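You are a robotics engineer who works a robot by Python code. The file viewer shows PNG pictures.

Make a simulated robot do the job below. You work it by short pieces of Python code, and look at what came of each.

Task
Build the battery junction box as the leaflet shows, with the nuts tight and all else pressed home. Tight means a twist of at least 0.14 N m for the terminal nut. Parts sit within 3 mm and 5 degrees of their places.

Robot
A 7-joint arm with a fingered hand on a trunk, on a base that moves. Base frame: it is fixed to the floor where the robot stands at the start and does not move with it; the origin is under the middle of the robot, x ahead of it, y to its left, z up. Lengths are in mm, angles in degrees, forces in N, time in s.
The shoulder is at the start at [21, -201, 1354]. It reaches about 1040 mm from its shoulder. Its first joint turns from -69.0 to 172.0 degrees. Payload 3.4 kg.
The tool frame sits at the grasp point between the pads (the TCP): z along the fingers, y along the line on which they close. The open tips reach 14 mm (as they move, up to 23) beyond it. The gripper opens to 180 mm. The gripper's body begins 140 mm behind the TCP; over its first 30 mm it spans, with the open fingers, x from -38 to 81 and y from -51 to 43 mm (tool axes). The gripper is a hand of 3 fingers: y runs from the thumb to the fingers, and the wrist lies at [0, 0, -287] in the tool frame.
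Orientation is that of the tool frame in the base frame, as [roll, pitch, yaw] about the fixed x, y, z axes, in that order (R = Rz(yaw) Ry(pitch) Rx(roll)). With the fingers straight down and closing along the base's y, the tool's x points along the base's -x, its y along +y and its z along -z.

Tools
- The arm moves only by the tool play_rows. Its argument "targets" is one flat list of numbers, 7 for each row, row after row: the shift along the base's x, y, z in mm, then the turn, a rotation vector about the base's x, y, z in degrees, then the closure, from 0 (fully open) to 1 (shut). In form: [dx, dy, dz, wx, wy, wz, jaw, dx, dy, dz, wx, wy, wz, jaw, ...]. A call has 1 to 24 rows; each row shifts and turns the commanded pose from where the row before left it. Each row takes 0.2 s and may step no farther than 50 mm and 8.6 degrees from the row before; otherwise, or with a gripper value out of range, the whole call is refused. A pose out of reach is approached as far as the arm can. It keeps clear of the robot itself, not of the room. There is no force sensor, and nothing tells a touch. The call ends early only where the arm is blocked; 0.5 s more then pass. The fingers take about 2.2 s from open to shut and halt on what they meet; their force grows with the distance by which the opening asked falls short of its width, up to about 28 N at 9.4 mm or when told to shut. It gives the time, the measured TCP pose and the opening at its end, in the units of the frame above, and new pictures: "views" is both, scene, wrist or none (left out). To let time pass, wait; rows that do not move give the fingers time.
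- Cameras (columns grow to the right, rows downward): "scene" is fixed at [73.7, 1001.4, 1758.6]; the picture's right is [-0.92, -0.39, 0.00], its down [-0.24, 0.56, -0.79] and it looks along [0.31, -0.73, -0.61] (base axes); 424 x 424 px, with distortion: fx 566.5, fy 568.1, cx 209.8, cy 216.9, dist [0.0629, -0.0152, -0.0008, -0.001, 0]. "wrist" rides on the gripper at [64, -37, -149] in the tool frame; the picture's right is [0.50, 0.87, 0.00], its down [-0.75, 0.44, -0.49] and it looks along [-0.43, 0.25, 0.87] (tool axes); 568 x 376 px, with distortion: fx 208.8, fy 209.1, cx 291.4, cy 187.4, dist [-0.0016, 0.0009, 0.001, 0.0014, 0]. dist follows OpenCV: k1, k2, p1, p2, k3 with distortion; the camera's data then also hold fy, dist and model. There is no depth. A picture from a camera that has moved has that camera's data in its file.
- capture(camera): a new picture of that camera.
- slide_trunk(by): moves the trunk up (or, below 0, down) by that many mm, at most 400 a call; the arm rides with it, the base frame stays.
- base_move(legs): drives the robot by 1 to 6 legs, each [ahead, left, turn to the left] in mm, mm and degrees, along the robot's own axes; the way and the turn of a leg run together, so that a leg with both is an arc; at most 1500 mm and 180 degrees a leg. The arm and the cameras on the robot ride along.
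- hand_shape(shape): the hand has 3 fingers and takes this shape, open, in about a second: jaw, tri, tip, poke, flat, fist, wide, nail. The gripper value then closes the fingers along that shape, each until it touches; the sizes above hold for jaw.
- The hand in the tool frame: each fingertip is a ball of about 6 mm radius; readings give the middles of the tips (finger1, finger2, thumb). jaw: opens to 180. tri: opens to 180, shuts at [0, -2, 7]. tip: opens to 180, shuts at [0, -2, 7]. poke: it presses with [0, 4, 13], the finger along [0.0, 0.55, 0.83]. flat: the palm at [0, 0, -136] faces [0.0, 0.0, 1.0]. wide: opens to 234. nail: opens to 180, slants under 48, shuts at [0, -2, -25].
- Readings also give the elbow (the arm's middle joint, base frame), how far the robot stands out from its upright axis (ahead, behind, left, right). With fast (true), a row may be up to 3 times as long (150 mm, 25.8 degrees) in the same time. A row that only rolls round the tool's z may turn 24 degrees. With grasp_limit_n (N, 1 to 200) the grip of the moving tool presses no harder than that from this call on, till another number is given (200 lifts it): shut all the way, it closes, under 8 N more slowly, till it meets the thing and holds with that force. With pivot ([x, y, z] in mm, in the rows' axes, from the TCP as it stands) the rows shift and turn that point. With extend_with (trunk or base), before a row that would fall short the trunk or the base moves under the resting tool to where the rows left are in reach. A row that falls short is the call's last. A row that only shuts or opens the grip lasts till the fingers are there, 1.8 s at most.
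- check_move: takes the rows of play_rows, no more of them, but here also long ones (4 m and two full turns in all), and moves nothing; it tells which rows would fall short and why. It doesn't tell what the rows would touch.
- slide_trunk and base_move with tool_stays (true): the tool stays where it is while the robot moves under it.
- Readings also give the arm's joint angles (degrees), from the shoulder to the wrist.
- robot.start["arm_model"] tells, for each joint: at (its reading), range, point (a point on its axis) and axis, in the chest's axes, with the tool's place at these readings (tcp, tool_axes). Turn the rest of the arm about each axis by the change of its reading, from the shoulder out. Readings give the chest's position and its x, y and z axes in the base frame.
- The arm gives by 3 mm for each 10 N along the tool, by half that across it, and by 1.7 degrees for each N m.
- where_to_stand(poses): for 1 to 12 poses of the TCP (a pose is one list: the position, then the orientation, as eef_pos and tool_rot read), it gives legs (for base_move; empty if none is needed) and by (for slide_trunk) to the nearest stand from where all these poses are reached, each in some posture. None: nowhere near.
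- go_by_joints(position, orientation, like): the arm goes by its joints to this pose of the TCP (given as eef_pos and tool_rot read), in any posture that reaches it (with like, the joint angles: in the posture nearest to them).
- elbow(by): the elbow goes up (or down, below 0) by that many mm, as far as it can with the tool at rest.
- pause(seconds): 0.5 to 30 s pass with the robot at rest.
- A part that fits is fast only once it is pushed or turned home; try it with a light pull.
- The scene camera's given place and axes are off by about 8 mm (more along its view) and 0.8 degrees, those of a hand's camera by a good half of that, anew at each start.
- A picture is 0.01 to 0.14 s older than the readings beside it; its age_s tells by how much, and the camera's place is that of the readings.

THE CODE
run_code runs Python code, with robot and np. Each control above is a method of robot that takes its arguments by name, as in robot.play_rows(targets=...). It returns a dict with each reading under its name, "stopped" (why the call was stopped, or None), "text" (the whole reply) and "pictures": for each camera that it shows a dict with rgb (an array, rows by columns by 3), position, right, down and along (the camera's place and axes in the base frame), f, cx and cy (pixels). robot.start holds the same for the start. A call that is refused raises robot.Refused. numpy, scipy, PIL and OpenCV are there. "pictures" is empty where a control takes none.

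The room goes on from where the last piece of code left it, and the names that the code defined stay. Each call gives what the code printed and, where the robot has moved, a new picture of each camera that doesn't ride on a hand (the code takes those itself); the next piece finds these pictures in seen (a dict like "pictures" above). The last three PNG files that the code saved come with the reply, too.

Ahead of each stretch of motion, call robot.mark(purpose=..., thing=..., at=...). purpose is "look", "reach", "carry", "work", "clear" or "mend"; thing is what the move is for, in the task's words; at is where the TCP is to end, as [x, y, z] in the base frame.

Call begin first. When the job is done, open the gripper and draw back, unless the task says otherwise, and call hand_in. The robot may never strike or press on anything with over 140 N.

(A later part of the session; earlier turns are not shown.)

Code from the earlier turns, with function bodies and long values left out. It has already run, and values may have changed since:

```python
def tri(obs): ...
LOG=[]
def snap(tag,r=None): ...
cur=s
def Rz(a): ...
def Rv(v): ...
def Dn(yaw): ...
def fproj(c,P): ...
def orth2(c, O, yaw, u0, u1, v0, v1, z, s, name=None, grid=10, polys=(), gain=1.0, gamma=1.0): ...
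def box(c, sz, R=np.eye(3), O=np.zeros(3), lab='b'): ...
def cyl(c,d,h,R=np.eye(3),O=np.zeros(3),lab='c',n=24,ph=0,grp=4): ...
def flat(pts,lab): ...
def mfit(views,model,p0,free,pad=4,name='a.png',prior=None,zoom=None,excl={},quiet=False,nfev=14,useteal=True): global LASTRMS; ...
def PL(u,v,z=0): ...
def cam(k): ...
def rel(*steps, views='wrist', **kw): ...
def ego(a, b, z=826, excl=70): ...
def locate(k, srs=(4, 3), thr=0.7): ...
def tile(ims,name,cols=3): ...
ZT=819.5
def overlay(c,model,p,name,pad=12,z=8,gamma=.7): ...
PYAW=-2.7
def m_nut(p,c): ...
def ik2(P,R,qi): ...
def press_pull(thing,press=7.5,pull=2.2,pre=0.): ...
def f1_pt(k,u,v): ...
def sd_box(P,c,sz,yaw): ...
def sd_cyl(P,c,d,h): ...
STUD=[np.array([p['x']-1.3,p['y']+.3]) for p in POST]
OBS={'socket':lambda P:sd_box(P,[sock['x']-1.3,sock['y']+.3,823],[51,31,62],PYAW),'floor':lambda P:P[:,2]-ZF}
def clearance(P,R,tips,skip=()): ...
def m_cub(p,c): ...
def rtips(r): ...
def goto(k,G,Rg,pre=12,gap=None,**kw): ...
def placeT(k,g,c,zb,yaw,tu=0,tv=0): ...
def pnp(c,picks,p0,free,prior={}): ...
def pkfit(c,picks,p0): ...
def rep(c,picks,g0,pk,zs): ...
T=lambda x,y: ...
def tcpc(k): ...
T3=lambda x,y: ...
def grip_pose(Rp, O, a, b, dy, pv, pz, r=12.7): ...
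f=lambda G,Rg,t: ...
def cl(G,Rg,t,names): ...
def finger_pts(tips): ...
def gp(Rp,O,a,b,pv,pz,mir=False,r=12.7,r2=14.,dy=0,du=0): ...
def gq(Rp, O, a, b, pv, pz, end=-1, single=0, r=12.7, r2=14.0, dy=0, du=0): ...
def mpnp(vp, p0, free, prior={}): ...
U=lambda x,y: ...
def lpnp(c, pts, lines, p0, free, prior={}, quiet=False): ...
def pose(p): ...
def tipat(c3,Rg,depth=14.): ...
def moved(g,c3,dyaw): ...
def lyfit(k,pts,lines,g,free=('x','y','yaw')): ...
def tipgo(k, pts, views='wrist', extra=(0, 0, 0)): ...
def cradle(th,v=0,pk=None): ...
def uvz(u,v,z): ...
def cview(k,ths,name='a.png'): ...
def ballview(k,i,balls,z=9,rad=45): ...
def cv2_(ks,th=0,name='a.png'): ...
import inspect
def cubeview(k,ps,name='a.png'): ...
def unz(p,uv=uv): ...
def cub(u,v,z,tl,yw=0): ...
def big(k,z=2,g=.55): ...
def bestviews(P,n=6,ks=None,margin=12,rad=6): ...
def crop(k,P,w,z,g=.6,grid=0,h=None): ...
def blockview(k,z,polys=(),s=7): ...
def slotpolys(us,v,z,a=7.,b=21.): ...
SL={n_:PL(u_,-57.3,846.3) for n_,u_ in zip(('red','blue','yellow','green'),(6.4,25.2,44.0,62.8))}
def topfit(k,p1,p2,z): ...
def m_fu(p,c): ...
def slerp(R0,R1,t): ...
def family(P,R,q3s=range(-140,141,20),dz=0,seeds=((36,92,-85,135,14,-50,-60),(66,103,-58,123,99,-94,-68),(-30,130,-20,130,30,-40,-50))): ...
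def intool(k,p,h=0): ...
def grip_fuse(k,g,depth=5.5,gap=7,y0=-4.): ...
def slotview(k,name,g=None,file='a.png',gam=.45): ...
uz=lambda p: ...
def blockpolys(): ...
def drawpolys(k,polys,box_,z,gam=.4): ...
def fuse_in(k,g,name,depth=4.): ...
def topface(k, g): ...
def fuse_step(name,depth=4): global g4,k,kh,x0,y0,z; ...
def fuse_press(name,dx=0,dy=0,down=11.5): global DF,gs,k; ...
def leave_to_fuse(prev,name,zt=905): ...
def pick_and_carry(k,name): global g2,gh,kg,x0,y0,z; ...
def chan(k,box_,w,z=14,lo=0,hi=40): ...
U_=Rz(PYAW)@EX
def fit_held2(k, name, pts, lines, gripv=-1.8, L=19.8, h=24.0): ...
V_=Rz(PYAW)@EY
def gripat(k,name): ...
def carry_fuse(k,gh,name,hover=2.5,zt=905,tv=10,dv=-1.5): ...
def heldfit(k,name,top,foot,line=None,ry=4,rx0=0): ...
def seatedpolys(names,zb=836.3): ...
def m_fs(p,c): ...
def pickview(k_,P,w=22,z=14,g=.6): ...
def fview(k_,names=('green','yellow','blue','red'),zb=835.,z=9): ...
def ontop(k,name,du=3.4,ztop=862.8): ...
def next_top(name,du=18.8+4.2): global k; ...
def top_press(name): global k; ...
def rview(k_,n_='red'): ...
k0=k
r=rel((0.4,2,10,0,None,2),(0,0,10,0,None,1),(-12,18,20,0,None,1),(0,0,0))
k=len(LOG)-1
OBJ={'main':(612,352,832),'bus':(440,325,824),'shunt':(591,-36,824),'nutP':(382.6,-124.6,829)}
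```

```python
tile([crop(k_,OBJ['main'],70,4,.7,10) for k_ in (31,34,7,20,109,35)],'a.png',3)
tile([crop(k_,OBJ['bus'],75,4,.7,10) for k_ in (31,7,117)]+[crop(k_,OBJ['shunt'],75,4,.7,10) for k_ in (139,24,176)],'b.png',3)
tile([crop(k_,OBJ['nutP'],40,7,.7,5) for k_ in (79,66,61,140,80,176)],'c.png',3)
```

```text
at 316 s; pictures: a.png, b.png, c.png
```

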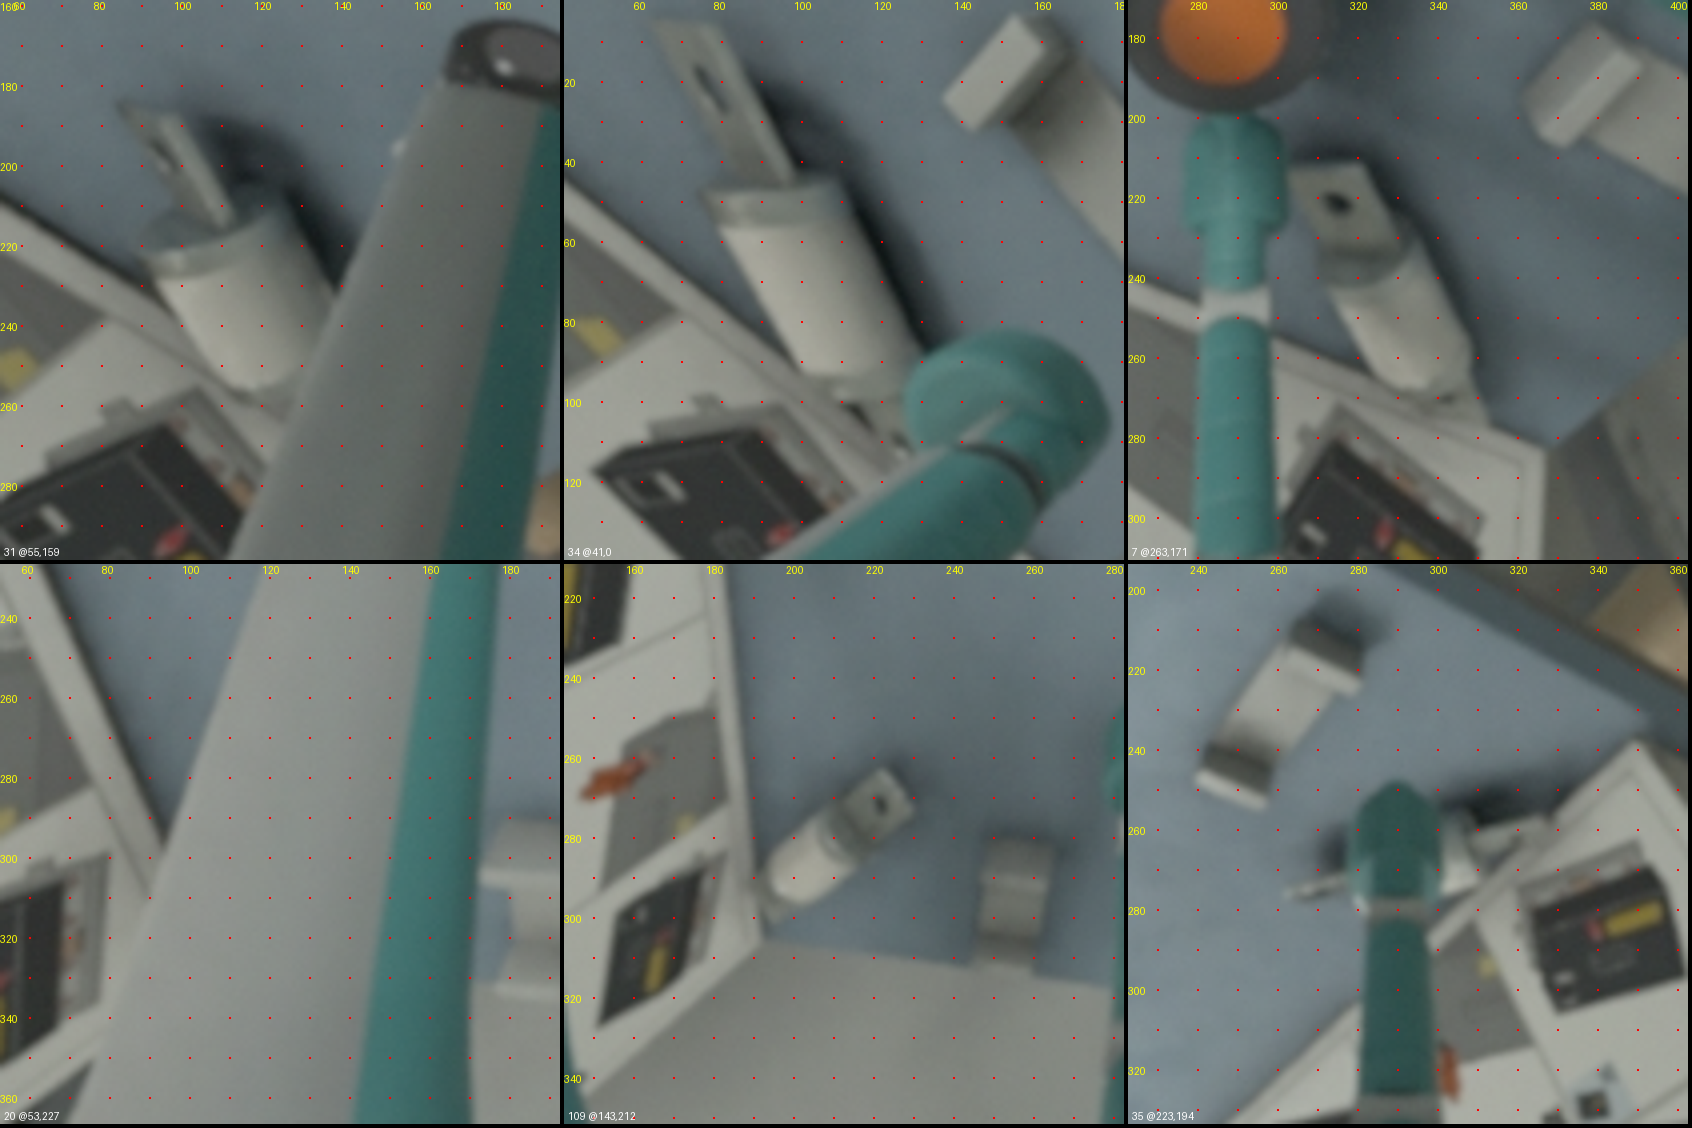

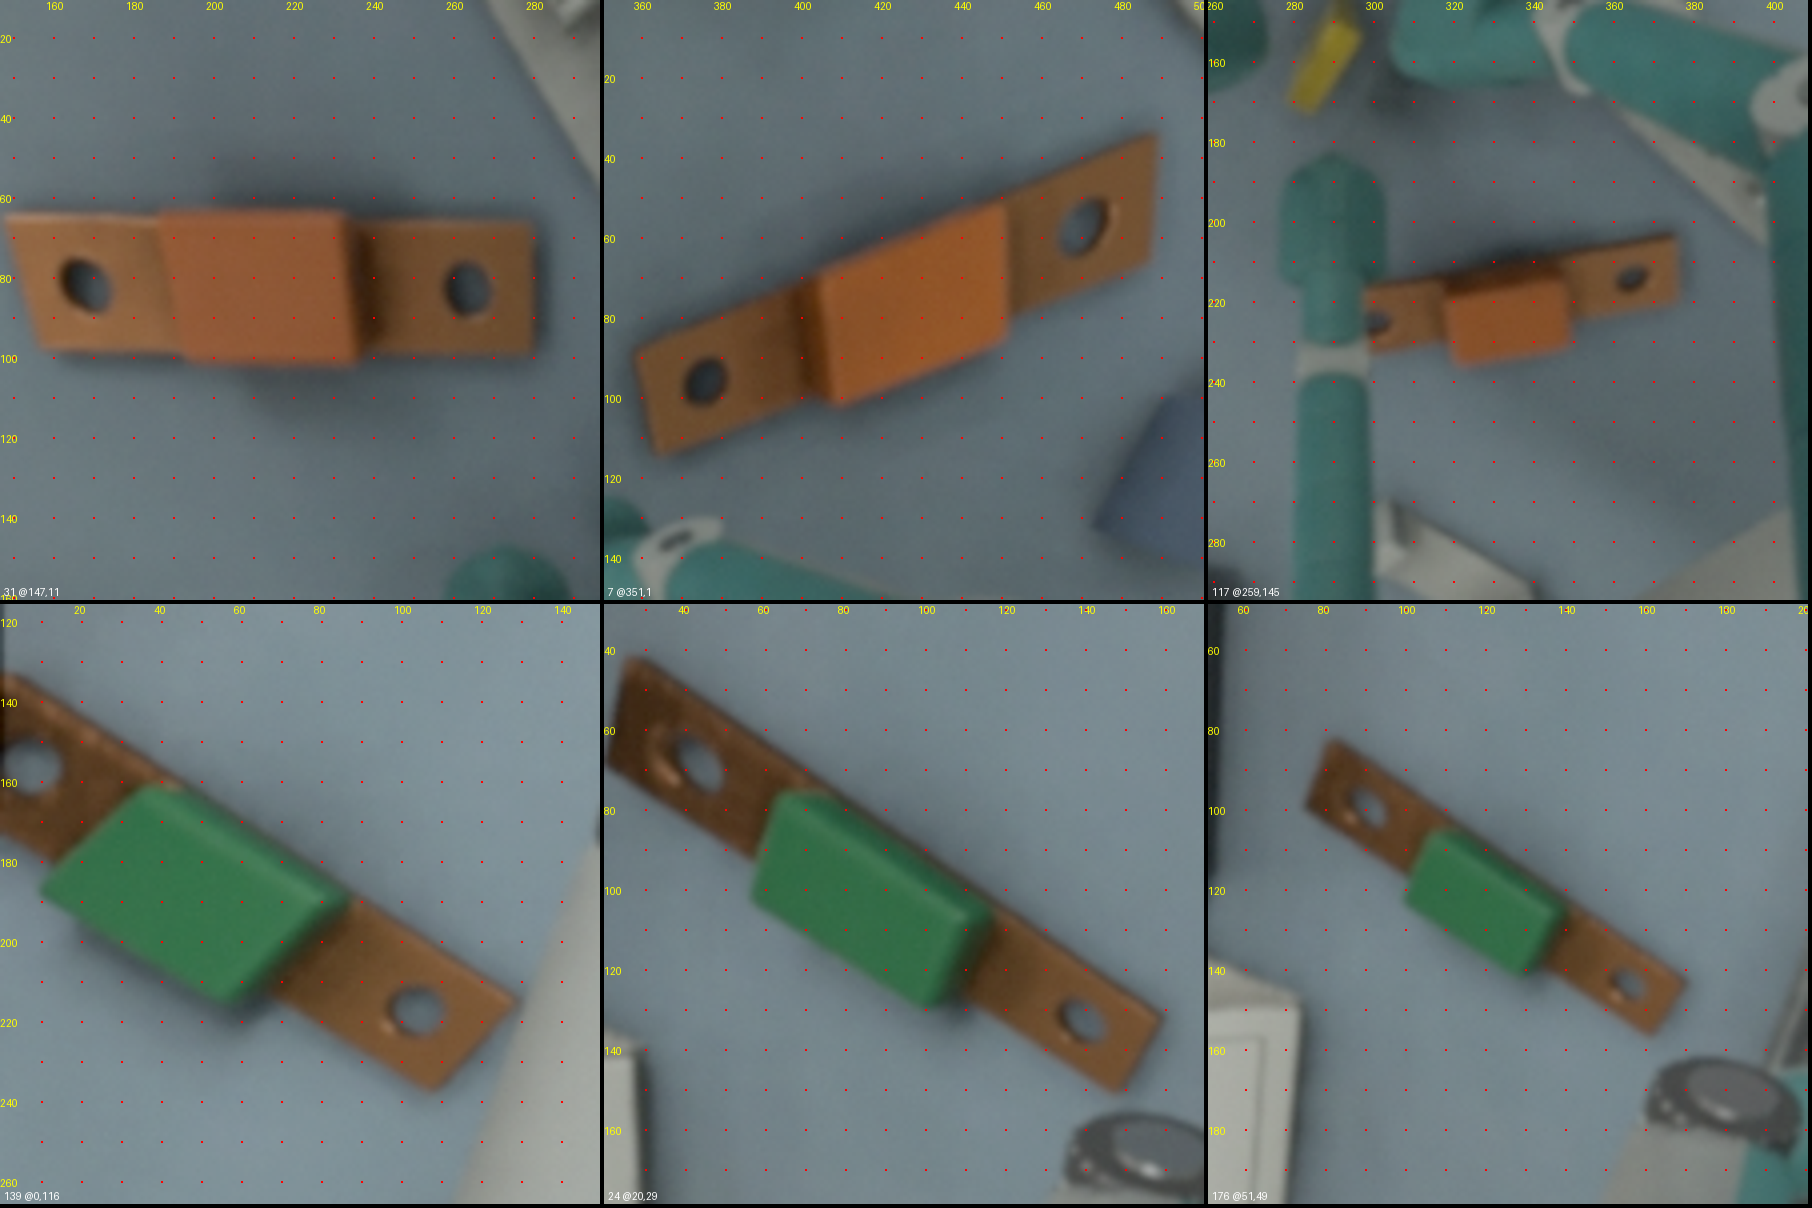

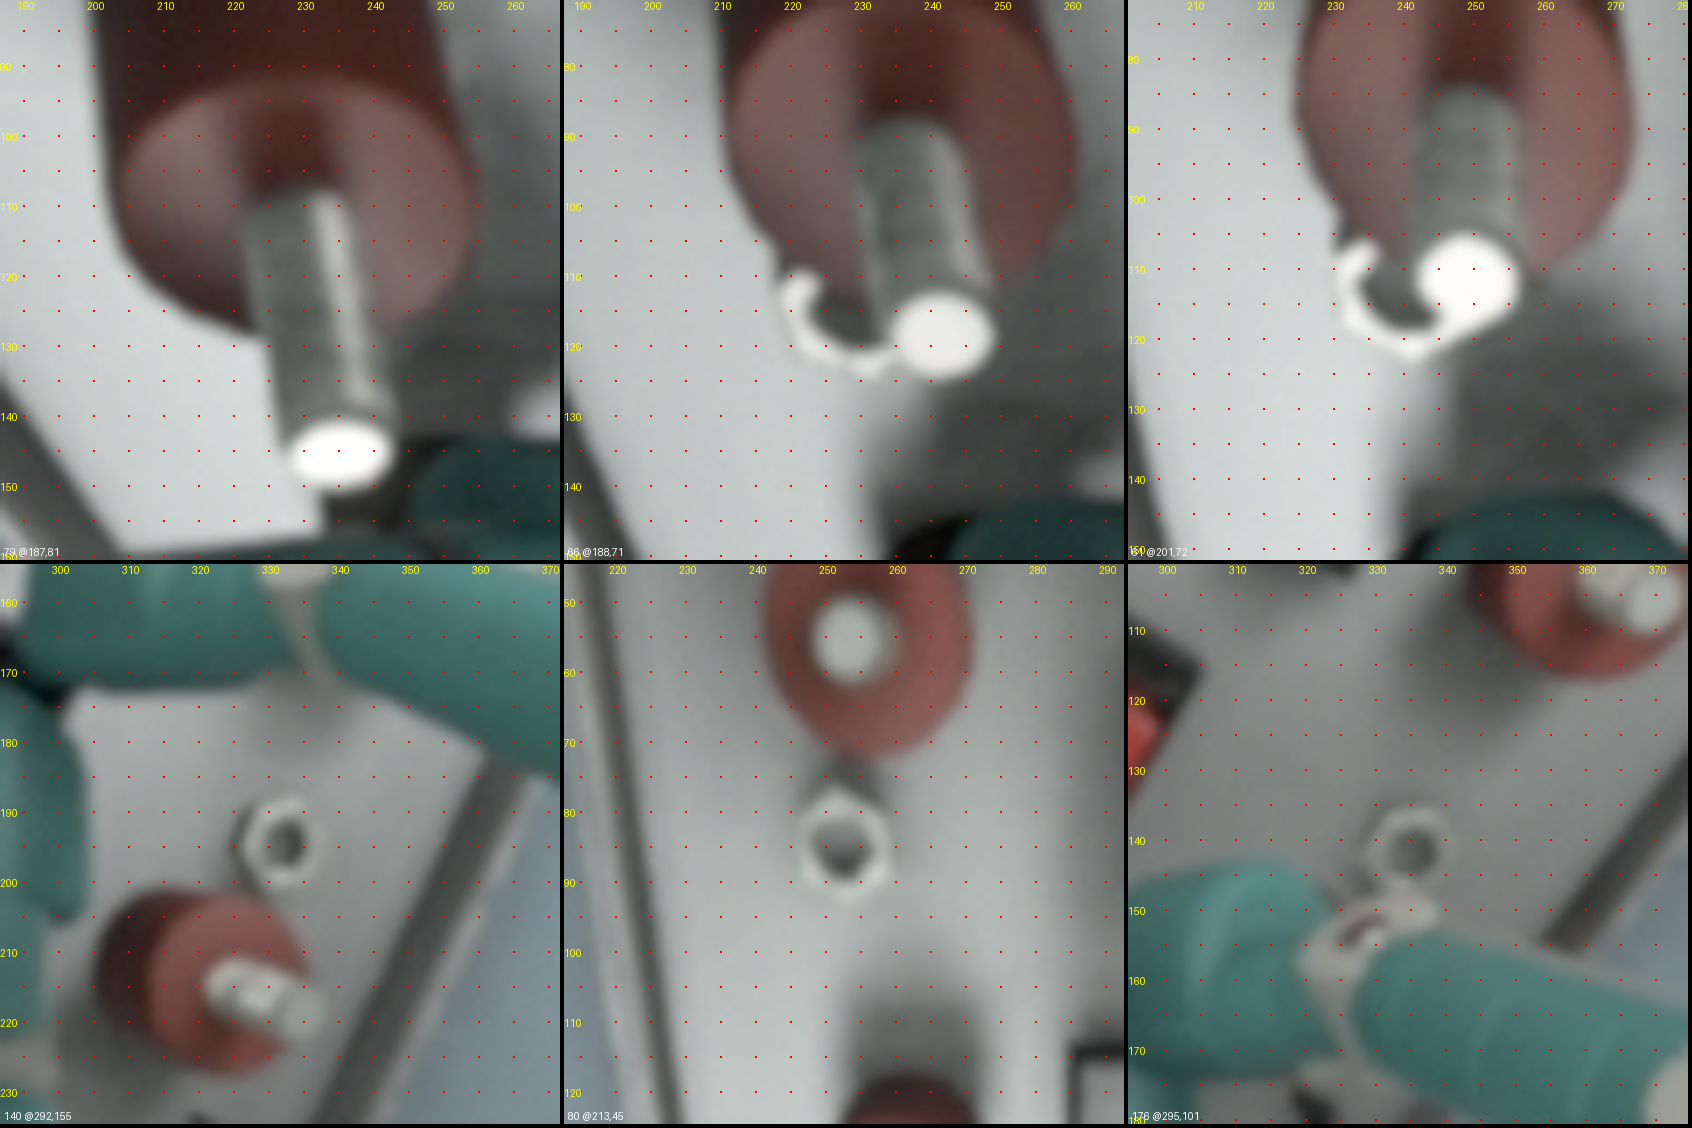

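```python
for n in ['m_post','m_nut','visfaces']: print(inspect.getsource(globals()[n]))
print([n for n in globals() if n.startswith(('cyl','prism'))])
for nm,obs in (('near hole',[(34,77,21),(7,315.8,221.5),(109,222.3,272.3),(31,96,196.5)]),('corner A',[(34,63.8,6.2),(7,303,213),(109,223.8,262.8),(31,84.5,184.5)]),('corner B',[(34,78.8,5.5),(7,322.3,211.8),(109,230.8,273),(31,100,188.3)]),('far hole',[(34,114,102.5),(7,340.5,270.5)])):
    print(nm,*tri([(cam(k_),u-.5,v-.5) for k_,u,v in obs]))
```

```text
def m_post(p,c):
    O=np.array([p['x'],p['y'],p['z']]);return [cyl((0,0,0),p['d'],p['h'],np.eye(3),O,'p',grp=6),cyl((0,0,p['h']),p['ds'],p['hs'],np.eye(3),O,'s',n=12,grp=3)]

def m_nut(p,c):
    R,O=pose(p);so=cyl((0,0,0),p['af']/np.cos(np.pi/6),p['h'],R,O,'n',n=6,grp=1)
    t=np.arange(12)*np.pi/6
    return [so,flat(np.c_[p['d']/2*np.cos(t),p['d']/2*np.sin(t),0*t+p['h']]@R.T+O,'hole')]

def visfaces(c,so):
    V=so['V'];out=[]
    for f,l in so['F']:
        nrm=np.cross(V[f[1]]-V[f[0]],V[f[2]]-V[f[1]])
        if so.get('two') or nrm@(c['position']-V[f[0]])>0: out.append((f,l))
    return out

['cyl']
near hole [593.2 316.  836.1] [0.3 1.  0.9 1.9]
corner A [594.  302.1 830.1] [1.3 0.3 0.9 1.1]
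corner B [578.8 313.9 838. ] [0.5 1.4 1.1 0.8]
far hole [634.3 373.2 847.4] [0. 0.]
at 316 s; pictures: none, as the robot has not moved
```

```python
RYZ=np.array([[1,0,0],[0,0,1],[0,-1,0.]])   # local z -> +y
def disc(cen,d,R_,O,lab,n=12,up=1):
    t=np.arange(n)*2*np.pi/n*up;s_=flat((np.c_[d/2*np.cos(t),d/2*np.sin(t),0*t]+cen)@R_.T+O,lab);s_.pop('two',None);return s_
def pose_main(p): return Rz(p['yaw'])@Rv([p.get('rx',0),0,0])@Rv([0,p['roll'],0]),np.array([p['x'],p['y'],p['z']])
def m_main(p,c):
    # long axis is local y, the tabs lie in local xy
    R_,O=pose_main(p);L,D,w,t,S,e,cp=p['L'],p['D'],p['w'],p['t'],p['S'],p['e'],p['cp'];parts=[]
    for s_ in (-1,1):
        ln=S/2+e-L/2;so=[box((0,s_*(L/2+ln/2),-t/2),(w,ln,t),R_,O,'t'),disc((0,s_*S/2,t/2+.01),p['dh'],R_,O,'h%d'%s_),disc((0,s_*S/2,-t/2-.01),p['dh'],R_,O,'h%d'%s_,up=-1)];parts.append((s_*(L/2+ln/2),so))
        parts.append((s_*(L/2-cp/2),[cyl((0,0,s_*(L/2-cp/2)-cp/2),D+.6,cp,R_@RYZ,O,'c',n=24,grp=4)]))
    parts.append((0,[cyl((0,0,-L/2+cp),D,L-2*cp,R_@RYZ,O,'b',n=24,grp=3)]))
    cy=(c['position']-O)@R_[:,1];parts.sort(key=lambda a:-abs(a[0]-cy));return [s_ for a,so in parts for s_ in so]
pm=dict(x=616.5,y=351,z=833,yaw=-33.5,rx=0,roll=30,L=46,D=25,w=20,t=2.5,S=84,e=11,cp=5,dh=9)
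tile([overlay(cam(k_),m_main,pm,None,z=5) for k_ in (34,7,109,31,35)],'a.png',3)
```

```text
at 316 s; pictures: a.png
```

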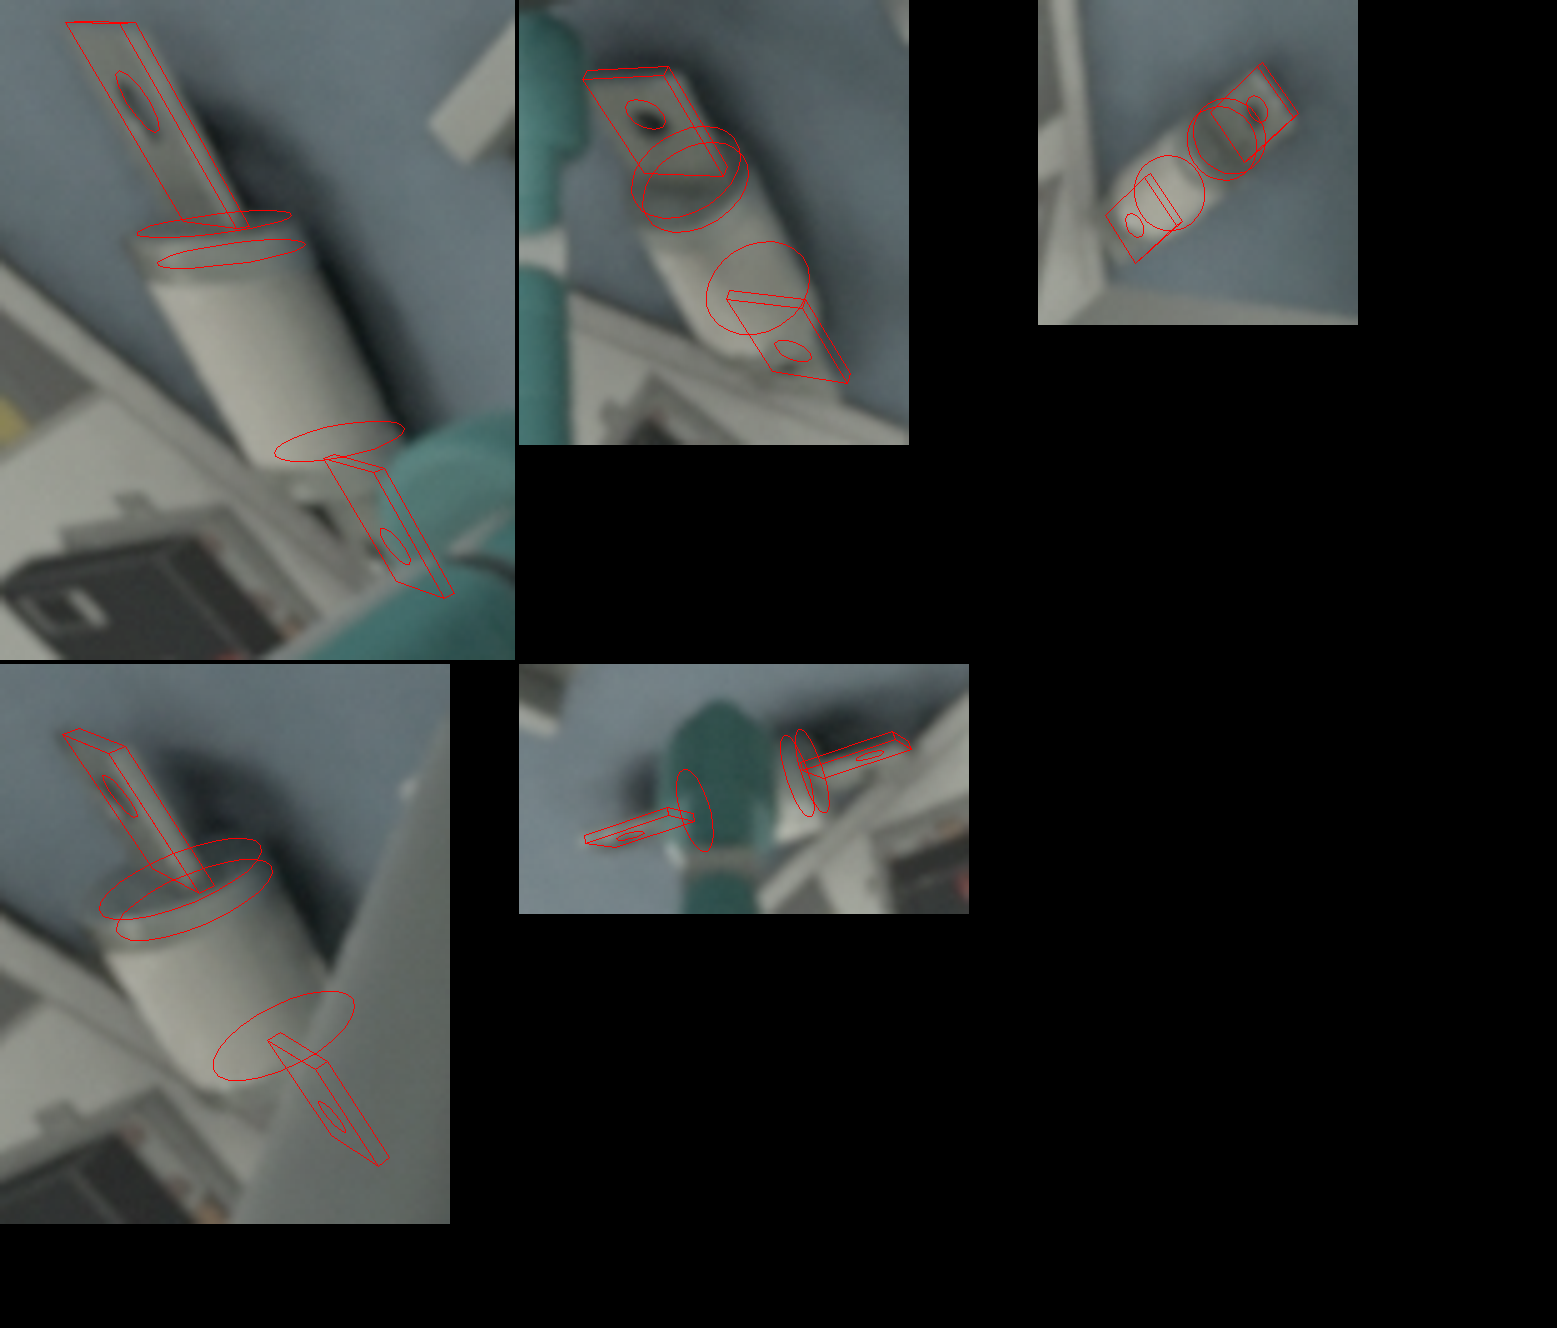

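```python
def m_main(p,c):
    # long axis is local y, the tabs lie in local xy, oz under the axis
    R_,O=pose_main(p);L,D,w,t,S,e,cp,oz=p['L'],p['D'],p['w'],p['t'],p['S'],p['e'],p['cp'],p['oz'];parts=[]
    for s_ in (-1,1):
        ln=S/2+e-L/2;so=[box((0,s_*(L/2+ln/2),-t/2-oz),(w,ln,t),R_,O,'t%d'%s_),disc((0,s_*S/2,t/2+.01-oz),p['dh'],R_,O,'h%d'%s_),disc((0,s_*S/2,-t/2-.01-oz),p['dh'],R_,O,'h%d'%s_,up=-1)];parts.append((s_*(L/2+ln/2),so))
        parts.append((s_*(L/2-cp/2),[cyl((0,0,s_*(L/2-cp/2)-cp/2),D+p['dD'],cp,R_@RYZ,O,'c%d'%s_,n=24,grp=3)]))
    parts.append((0,[cyl((0,0,-L/2+cp),D,L-2*cp,R_@RYZ,O,'b',n=24,grp=2)]))
    cy=(c['position']-O)@R_[:,1];parts.sort(key=lambda a:-abs(a[0]-cy));return [s_ for a,so in parts for s_ in so]
pm.update(oz=2,D=27,z=834,x=618.5,y=353,dD=.5,L=48)
def leafmask(k_):
    P=[[632.5,16,ZT],[660,434,ZT],[760,428,ZT+170],[732,10,ZT+170]];return [fproj(cam(k_),np.array(P,float))]
vs=[34,7,109,31,8]
pm=mfit([cam(k_) for k_ in vs],m_main,pm,['x','y','z','yaw','roll','L','D','w','e','cp','oz','rx'],pad=3,name='a.png',prior={'rx':(0,1.5)},nfev=25)
```

```text
x=618.70(0.13) y=350.75(0.09) z=835.10(0.13) yaw=-36.20(0.15) roll=28.18(0.21) L=50.91(0.26) D=27.34(0.15) w=23.69(0.36) e=14.23(0.24) cp=8.80(0.16) oz=0.26(0.11) rx=0.45(0.19) rms 6.87
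at 316 s; pictures: a.png
```

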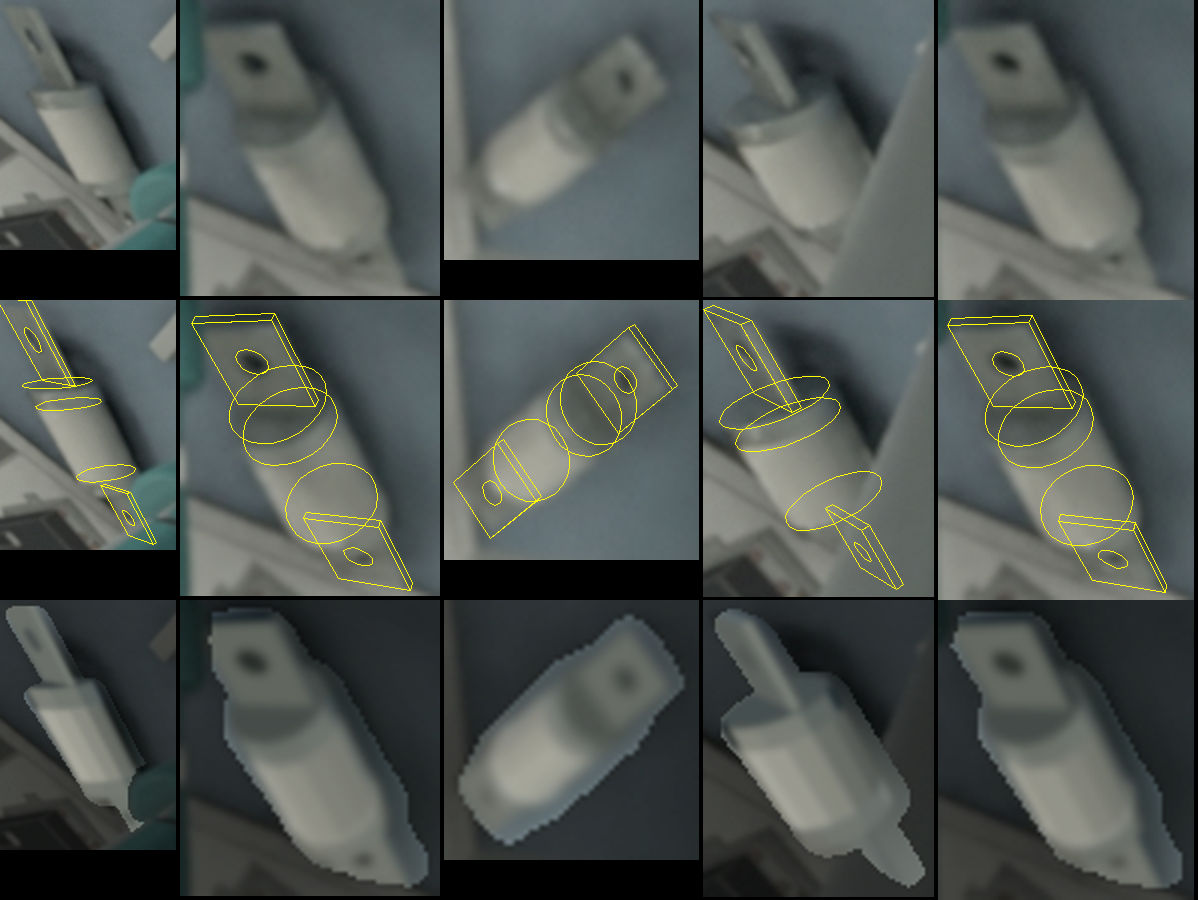

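```python
def m_bar(p,c):
    R_,O=pose(p);S,e,w,t=p['S'],p['e'],p['w'],p['t'];so=[box((0,0,0),(w,S+2*e,t),R_,O,'t')]
    tt=np.arange(16)*np.pi/8
    for s_ in (-1,1):
        so.append(disc((0,s_*S/2,t+.01),p['dh'],R_,O,'w%d'%s_,16))
        # the part of the hole that is seen through
        v=R_.T@(O+R_@[0,s_*S/2,t]-c['position']);sh=v[:2]/-v[2]*t;dd=np.linalg.norm(sh);r_=p['dh']/2
        if dd<2*r_*.95:
            a0=np.arctan2(-sh[1],-sh[0]);al=np.arccos(dd/2/r_);A=np.linspace(-al,al,8)
            pts=np.r_[np.c_[r_*np.cos(a0+A),r_*np.sin(a0+A)],(np.c_[r_*np.cos(a0+np.pi+A),r_*np.sin(a0+np.pi+A)]-sh)[1:-1]]
            so.append(flat((np.c_[pts,np.full(len(pts),t+.02)]+[0,s_*S/2,0])@R_.T+O,'h%d'%s_))
    return so+[box((0,0,t),(p['bw'],p['bl'],p['bh']),R_,O,'b')]
pb=dict(x=439.5,y=325,z=ZT,yaw=51.3,rx=0,ry=0,S=70,e=12,w=24,t=3,dh=9.5,bw=24,bl=33,bh=8)
pb=mfit([cam(k_) for k_ in (31,7,11,30)],m_bar,pb,['x','y','yaw','S','e','w','t','dh','bw','bl','bh'],pad=3,name='a.png',nfev=20)
ps=dict(pb,x=591.5,y=-36,yaw=77,w=22,bw=21)
ps=mfit([cam(k_) for k_ in (24,176,140,127)],m_bar,ps,['x','y','yaw','S','e','w','t','dh','bw','bl','bh'],pad=3,name='b.png',nfev=20)
pn=dict(x=382.6,y=-124.6,z=825.3,yaw=0,af=13,h=6.5,d=8)
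best=None
for y0_ in (0,20,40):
    p_=mfit([cam(k_) for k_ in (140,80,139,136)],m_nut,dict(pn,yaw=y0_),['x','y','yaw','h'],pad=2,name=None)
    if best is None or LASTRMS<best[0]: best=(LASTRMS,p_)
pn=mfit([cam(k_) for k_ in (140,80,139,136)],m_nut,best[1],['x','y','yaw','h','af','d'],pad=2,name='c.png')
```

```text
x=442.11(0.04) y=322.09(0.04) yaw=50.31(0.05) S=72.44(0.07) e=11.25(0.07) w=21.14(0.06) t=3.30(0.12) dh=9.00(0.14) bw=23.20(0.11) bl=32.49(0.10) bh=9.73(0.15) rms 8.77
x=593.07(0.08) y=-36.84(0.06) yaw=75.52(0.06) S=71.09(0.16) e=9.96(0.09) w=19.97(0.12) t=4.73(0.16) dh=20.75(0.14) bw=24.93(0.15) bl=31.54(0.10) bh=7.65(0.13) rms 8.87
x=382.30(0.13) y=-124.70(0.06) yaw=-28.13(1.69) h=5.46(0.27) rms 8.51
x=382.30(0.13) y=-124.70(0.07) yaw=30.15(1.58) h=5.45(0.27) rms 8.61
x=382.31(0.13) y=-124.69(0.06) yaw=32.10(1.81) h=5.47(0.27) rms 8.57
x=382.08(0.12) y=-124.73(0.06) yaw=-29.03(1.22) h=4.99(0.25) af=13.34(0.21) d=9.12(0.23) rms 7.75
at 316 s; pictures: a.png, b.png, c.png
```

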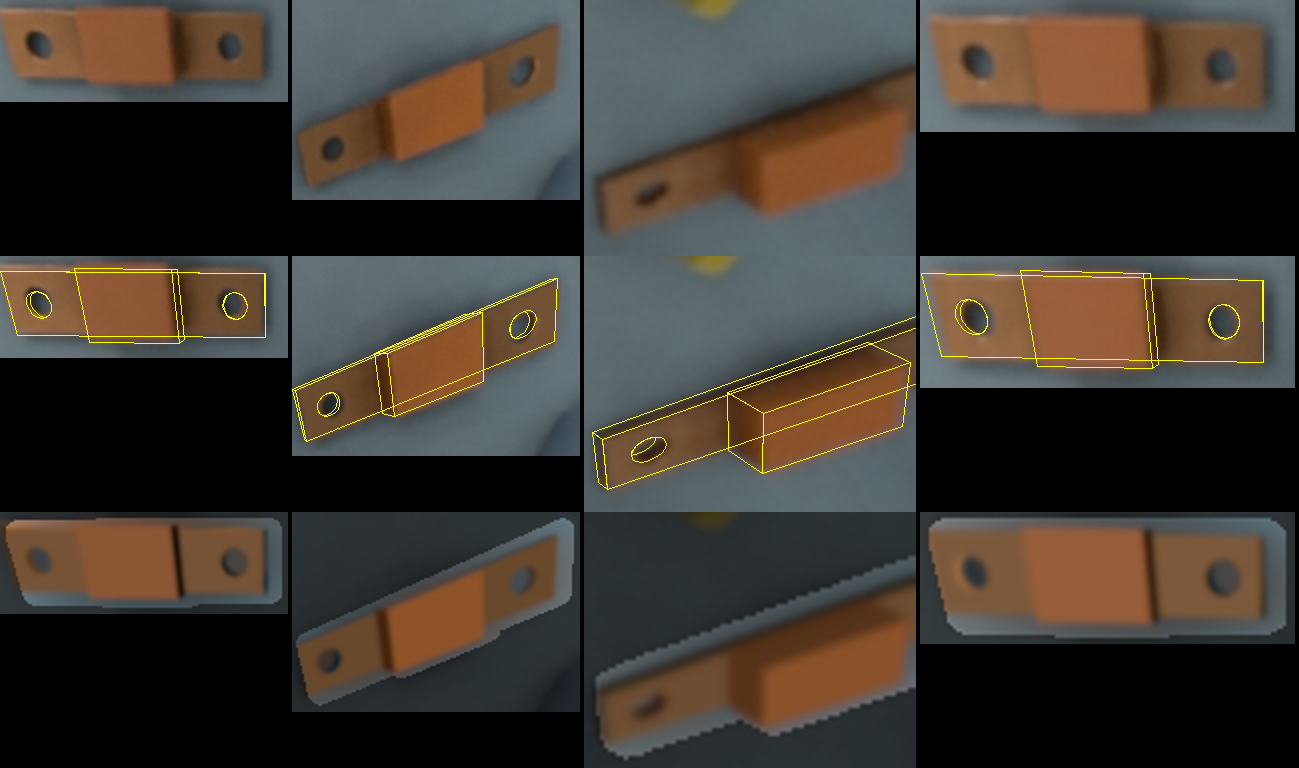

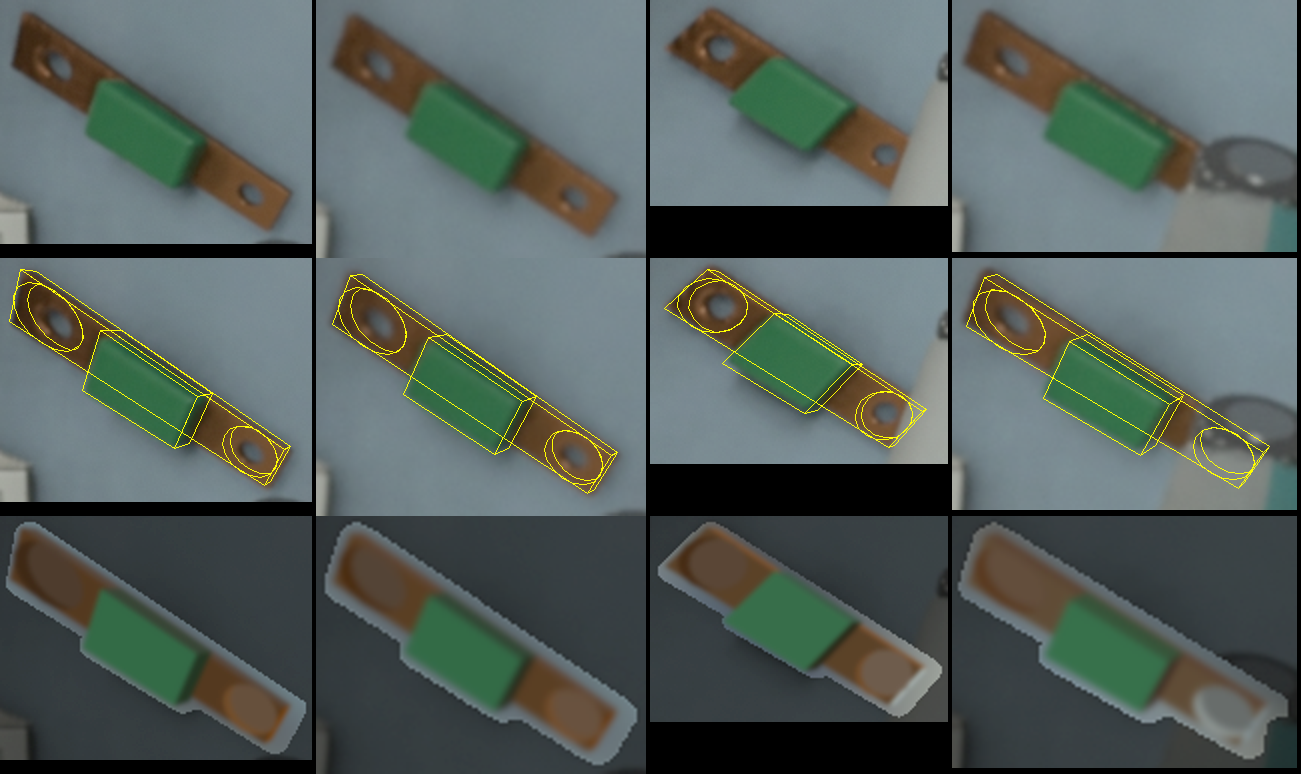

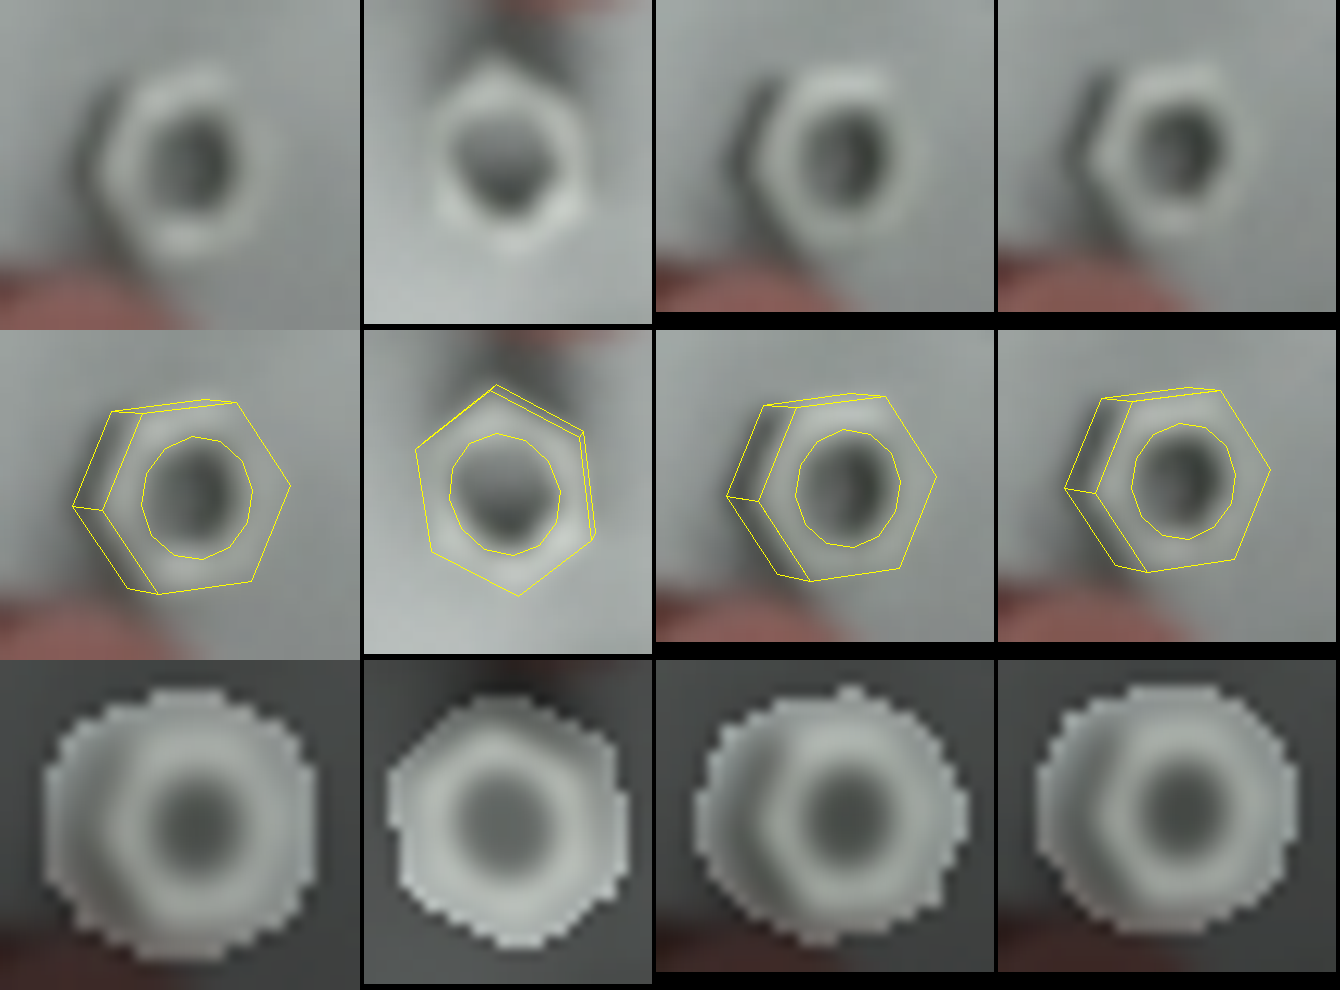

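```python
def finger_pts(tips):
    out=[]
    for t,a in zip(tips,(30,150,270)):
        e=np.array([np.cos(np.radians(a)),np.sin(np.radians(a)),0]);n=np.array([-e[1],e[0],0]);t=np.array(t,float);r=t@e
        sl=np.interp(r,[5,22,34,60],[.58,.49,.41,.2])
        for s_ in np.arange(0,84,2.):
            q_=t+e*(2.7+sl*s_)-[0,0,s_+.5]
            if s_<15: wv=min(2.9,1+s_*.6);out+=[np.r_[q_+n*wv,7.7],np.r_[q_-n*wv,7.7]]
            else: out.append(np.r_[q_,6.5 if s_<70 else 8])
    return np.array(out)
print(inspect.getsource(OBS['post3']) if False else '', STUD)
nP=np.array([382.2,-124.7])
for yw in (255,262,270,277,285):
  for r_ in (12,15,17):
    G=np.array([*nP,825.3+14.3]);print(yw,r_,[(n_,round(float(d_),1)) for n_,d_ in clearance(G,Dn(yw),rtips(r_),skip=('floor',))])
```

```text
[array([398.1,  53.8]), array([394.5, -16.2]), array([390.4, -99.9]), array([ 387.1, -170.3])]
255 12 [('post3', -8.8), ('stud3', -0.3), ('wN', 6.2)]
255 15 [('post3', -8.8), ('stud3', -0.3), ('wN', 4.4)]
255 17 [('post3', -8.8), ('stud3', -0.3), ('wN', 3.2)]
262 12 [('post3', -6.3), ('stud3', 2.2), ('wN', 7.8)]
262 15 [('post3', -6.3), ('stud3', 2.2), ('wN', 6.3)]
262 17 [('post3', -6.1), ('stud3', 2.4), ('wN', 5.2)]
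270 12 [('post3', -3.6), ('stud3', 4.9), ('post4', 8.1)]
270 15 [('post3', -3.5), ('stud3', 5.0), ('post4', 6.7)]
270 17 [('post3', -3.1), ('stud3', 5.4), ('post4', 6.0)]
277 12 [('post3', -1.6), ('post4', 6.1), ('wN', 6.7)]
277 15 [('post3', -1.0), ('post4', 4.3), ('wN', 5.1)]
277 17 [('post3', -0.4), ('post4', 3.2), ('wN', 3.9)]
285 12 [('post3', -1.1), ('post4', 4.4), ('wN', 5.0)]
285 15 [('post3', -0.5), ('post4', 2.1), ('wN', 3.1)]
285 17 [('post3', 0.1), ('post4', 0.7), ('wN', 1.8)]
at 316 s; pictures: none, as the robot has not moved
```

```python
def obox(c_,yaw,a,b,z0,z1):
    Rr=Rz(-yaw)
    def f(W):
        Q=(W-np.array([c_[0],c_[1],(z0+z1)/2]))@Rr.T;d=np.abs(Q)-[a/2,b/2,(z1-z0)/2];return np.linalg.norm(np.maximum(d,0),axis=1)+np.minimum(d.max(1),0)
    return f
OBS['cube']=obox((421.8,-166.7),PYAW,14.3,20,825,847);OBS['fuses']=obox((SL['red']+SL['green'])/2,PYAW,62.6,20.4,838,862.5)
OBS['block']=obox(PL(34.6,-57.9),PYAW,74,31.5,825,846.3)
res=[]
for x_ in range(380,402,3):
    for y_ in range(-142,-124,3):
        for yw in range(210,331,10):
            c_=clearance(np.array([x_,y_,839.6]),Dn(yw),rtips(17.5),skip=('floor','contL','contR','post1','stud1','wL','wF'));res.append((round(float(c_[0][1]),1),x_,y_,yw,c_[0][0],c_[1][0]))
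res.sort(reverse=True);print(res[:14])
for off in (2,3,4):
    G=np.r_[nP+off*np.array([-.32,-.95]),831.8+13.3];print(off,[(n_,round(float(d_),1)) for n_,d_ in clearance(G,Dn(281),rtips(4.2),skip=('floor',))])
```

```text
[(1.7, 380, -133, 270, 'post4', 'post3'), (1.2, 380, -142, 260, 'post4', 'post3'), (1.0, 380, -130, 270, 'post3', 'post4'), (0.8, 380, -127, 280, 'wN', 'post4'), (0.8, 380, -139, 260, 'post3', 'post4'), (0.2, 380, -136, 270, 'post4', 'post3'), (-0.2, 380, -127, 270, 'post3', 'wN'), (-0.4, 395, -130, 320, 'post4', 'post3'), (-0.5, 383, -127, 280, 'post4', 'post3'), (-0.7, 383, -133, 270, 'post4', 'post3'), (-0.8, 380, -136, 260, 'post3', 'wN'), (-0.9, 398, -127, 320, 'cube', 'block'), (-0.9, 380, -130, 280, 'post4', 'wN'), (-1.1, 380, -142, 250, 'post3', 'wN')]
2 [('post3', 1.0), ('post4', 9.4), ('stud3', 9.5)]
3 [('post3', 1.9), ('post4', 8.5), ('stud3', 10.4)]
4 [('post3', 2.8), ('post4', 7.7), ('stud3', 11.3)]
at 316 s; pictures: none, as the robot has not moved
```

```python
res=[]
for x_ in np.arange(374,388,1.5):
    for y_ in np.arange(-140,-123,1.5):
        b_=max((round(float(clearance(np.array([x_,y_,839.6]),Dn(yw),rtips(15.5),skip=('floor','contL','contR','post1','stud1','wL','wF','post2','stud2','socket','fuses','block','cube'))[0][1]),1),yw) for yw in range(254,296,3));res.append((*b_,x_,y_))
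res.sort(reverse=True);print([tuple(map(float,r_)) for r_ in res[:12]])
print([tuple(map(float,r_)) for r_ in res if np.hypot(r_[2]-nP[0],r_[3]-nP[1])<3.6][:6])
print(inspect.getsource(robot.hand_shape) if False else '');print([ (n_,OBS[n_](np.array([[382.,-125,830]]))) for n_ in ('wN','floor')])
tile([orth2(cam(k_),nP,0,-40,50,-60,45,zz,7,'ret',10,gamma=.7) for k_,zz in ((80,831),(140,831))],'a.png',2)
```

```text
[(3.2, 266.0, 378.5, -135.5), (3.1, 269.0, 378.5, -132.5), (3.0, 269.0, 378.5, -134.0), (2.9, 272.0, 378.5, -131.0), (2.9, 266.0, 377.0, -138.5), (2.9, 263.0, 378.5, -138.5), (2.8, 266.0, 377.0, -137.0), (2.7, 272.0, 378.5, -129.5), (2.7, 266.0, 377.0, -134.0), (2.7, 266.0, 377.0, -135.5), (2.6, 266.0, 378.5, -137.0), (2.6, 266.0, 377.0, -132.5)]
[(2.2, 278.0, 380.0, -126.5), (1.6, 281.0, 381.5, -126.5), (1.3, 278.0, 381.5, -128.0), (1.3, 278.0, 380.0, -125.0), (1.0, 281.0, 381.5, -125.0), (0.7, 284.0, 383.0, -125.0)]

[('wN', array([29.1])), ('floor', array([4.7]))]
at 316 s; pictures: a.png
```

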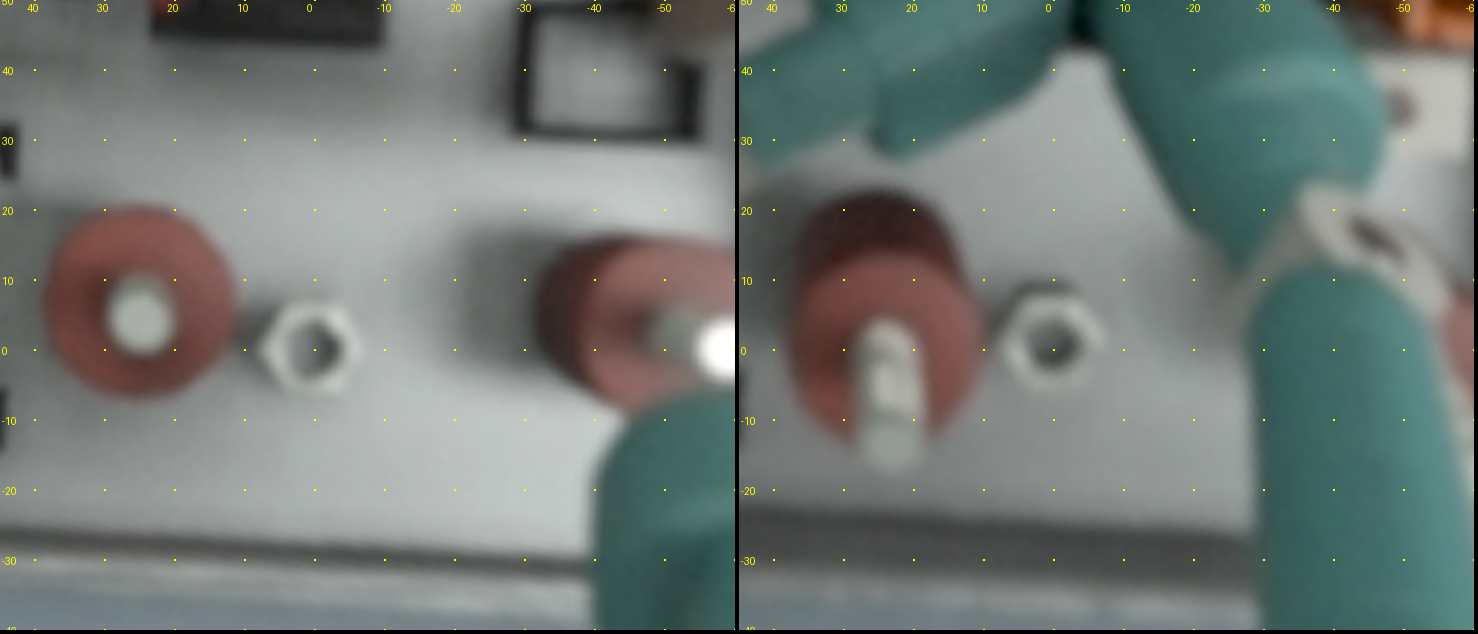

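```python
GN=np.array([380.3,-126.3,839.6]);RN=Dn(278)
robot.mark(purpose='reach',thing='terminal nut',at=[380.3,-126.3,839.5])
r=goto(k,GN+[0,0,46],RN,pre=10,gap=21,grasp_limit_n=8);snap('over inner nut',r);k=len(LOG)-1;locate(k)
def fingerover(k,G=None,R_=None,zs=()):
    P_,R0=tcpc(k);print('TCP',P_,'clear',[(n_,round(float(d_),1)) for n_,d_ in clearance(np.r_[P_[:2],839.6],R0,np.array(cur['fingertips']),skip=('floor',))])
def postpolys(ids=(0,1,2,3),zs=(850,)):
    t=np.linspace(0,2*np.pi,25);out=[]
    for i in ids:
        for r_,zz in ((12.5,(851.3,849,849,851.3)[i]),(3.9,870)): out.append(np.c_[STUD[i][0]+r_*np.cos(t),STUD[i][1]+r_*np.sin(t),0*t+zz])
    return out
def nutpoly(p):
    t=np.radians(np.arange(7)*60+p['yaw']);return [np.c_[p['x']+7.5*np.cos(t),p['y']+7.5*np.sin(t),0*t+p['z']+6]]
fingerover(k);drawpolys(k,postpolys((2,3))+nutpoly(pn),(215,70,375,220),7,.7).save('a.png')
```

```text
d [-46.5 -24.7 -21.9] w [ 0.6  0.5 10.6]
t 316.7 pos [377.4, -126.6, 886.7] rot [179.8, 0.2, -82.1] gap 22.2 stop None q [81.1, 80.5, -101.2, 138.0, 73.1, -77.6, -128.2]
   tips [[15.5, 9.0, 6.4], [-14.5, 8.3, 6.6], [0.0, -17.2, 7.4]]
pic 177 over inner nut [ 424.  -185.4 1036.2]
locate 177 [0.09, 0.19, 1.53, -0.03, -0.21, -0.11] nut1:0.7 pk3:0.3 pk6:1.0 pc2:0.3 pc3:0.4 pc9:0.4 stud1:0.9 stud2:1.0 orB2:0.1 cornerLN:0.2
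TCP [ 377.9 -125.7  885.8] clear [('wN', 0.1), ('post3', 1.6), ('post4', 4.3)]
at 317 s; pictures: scene, a.png
```

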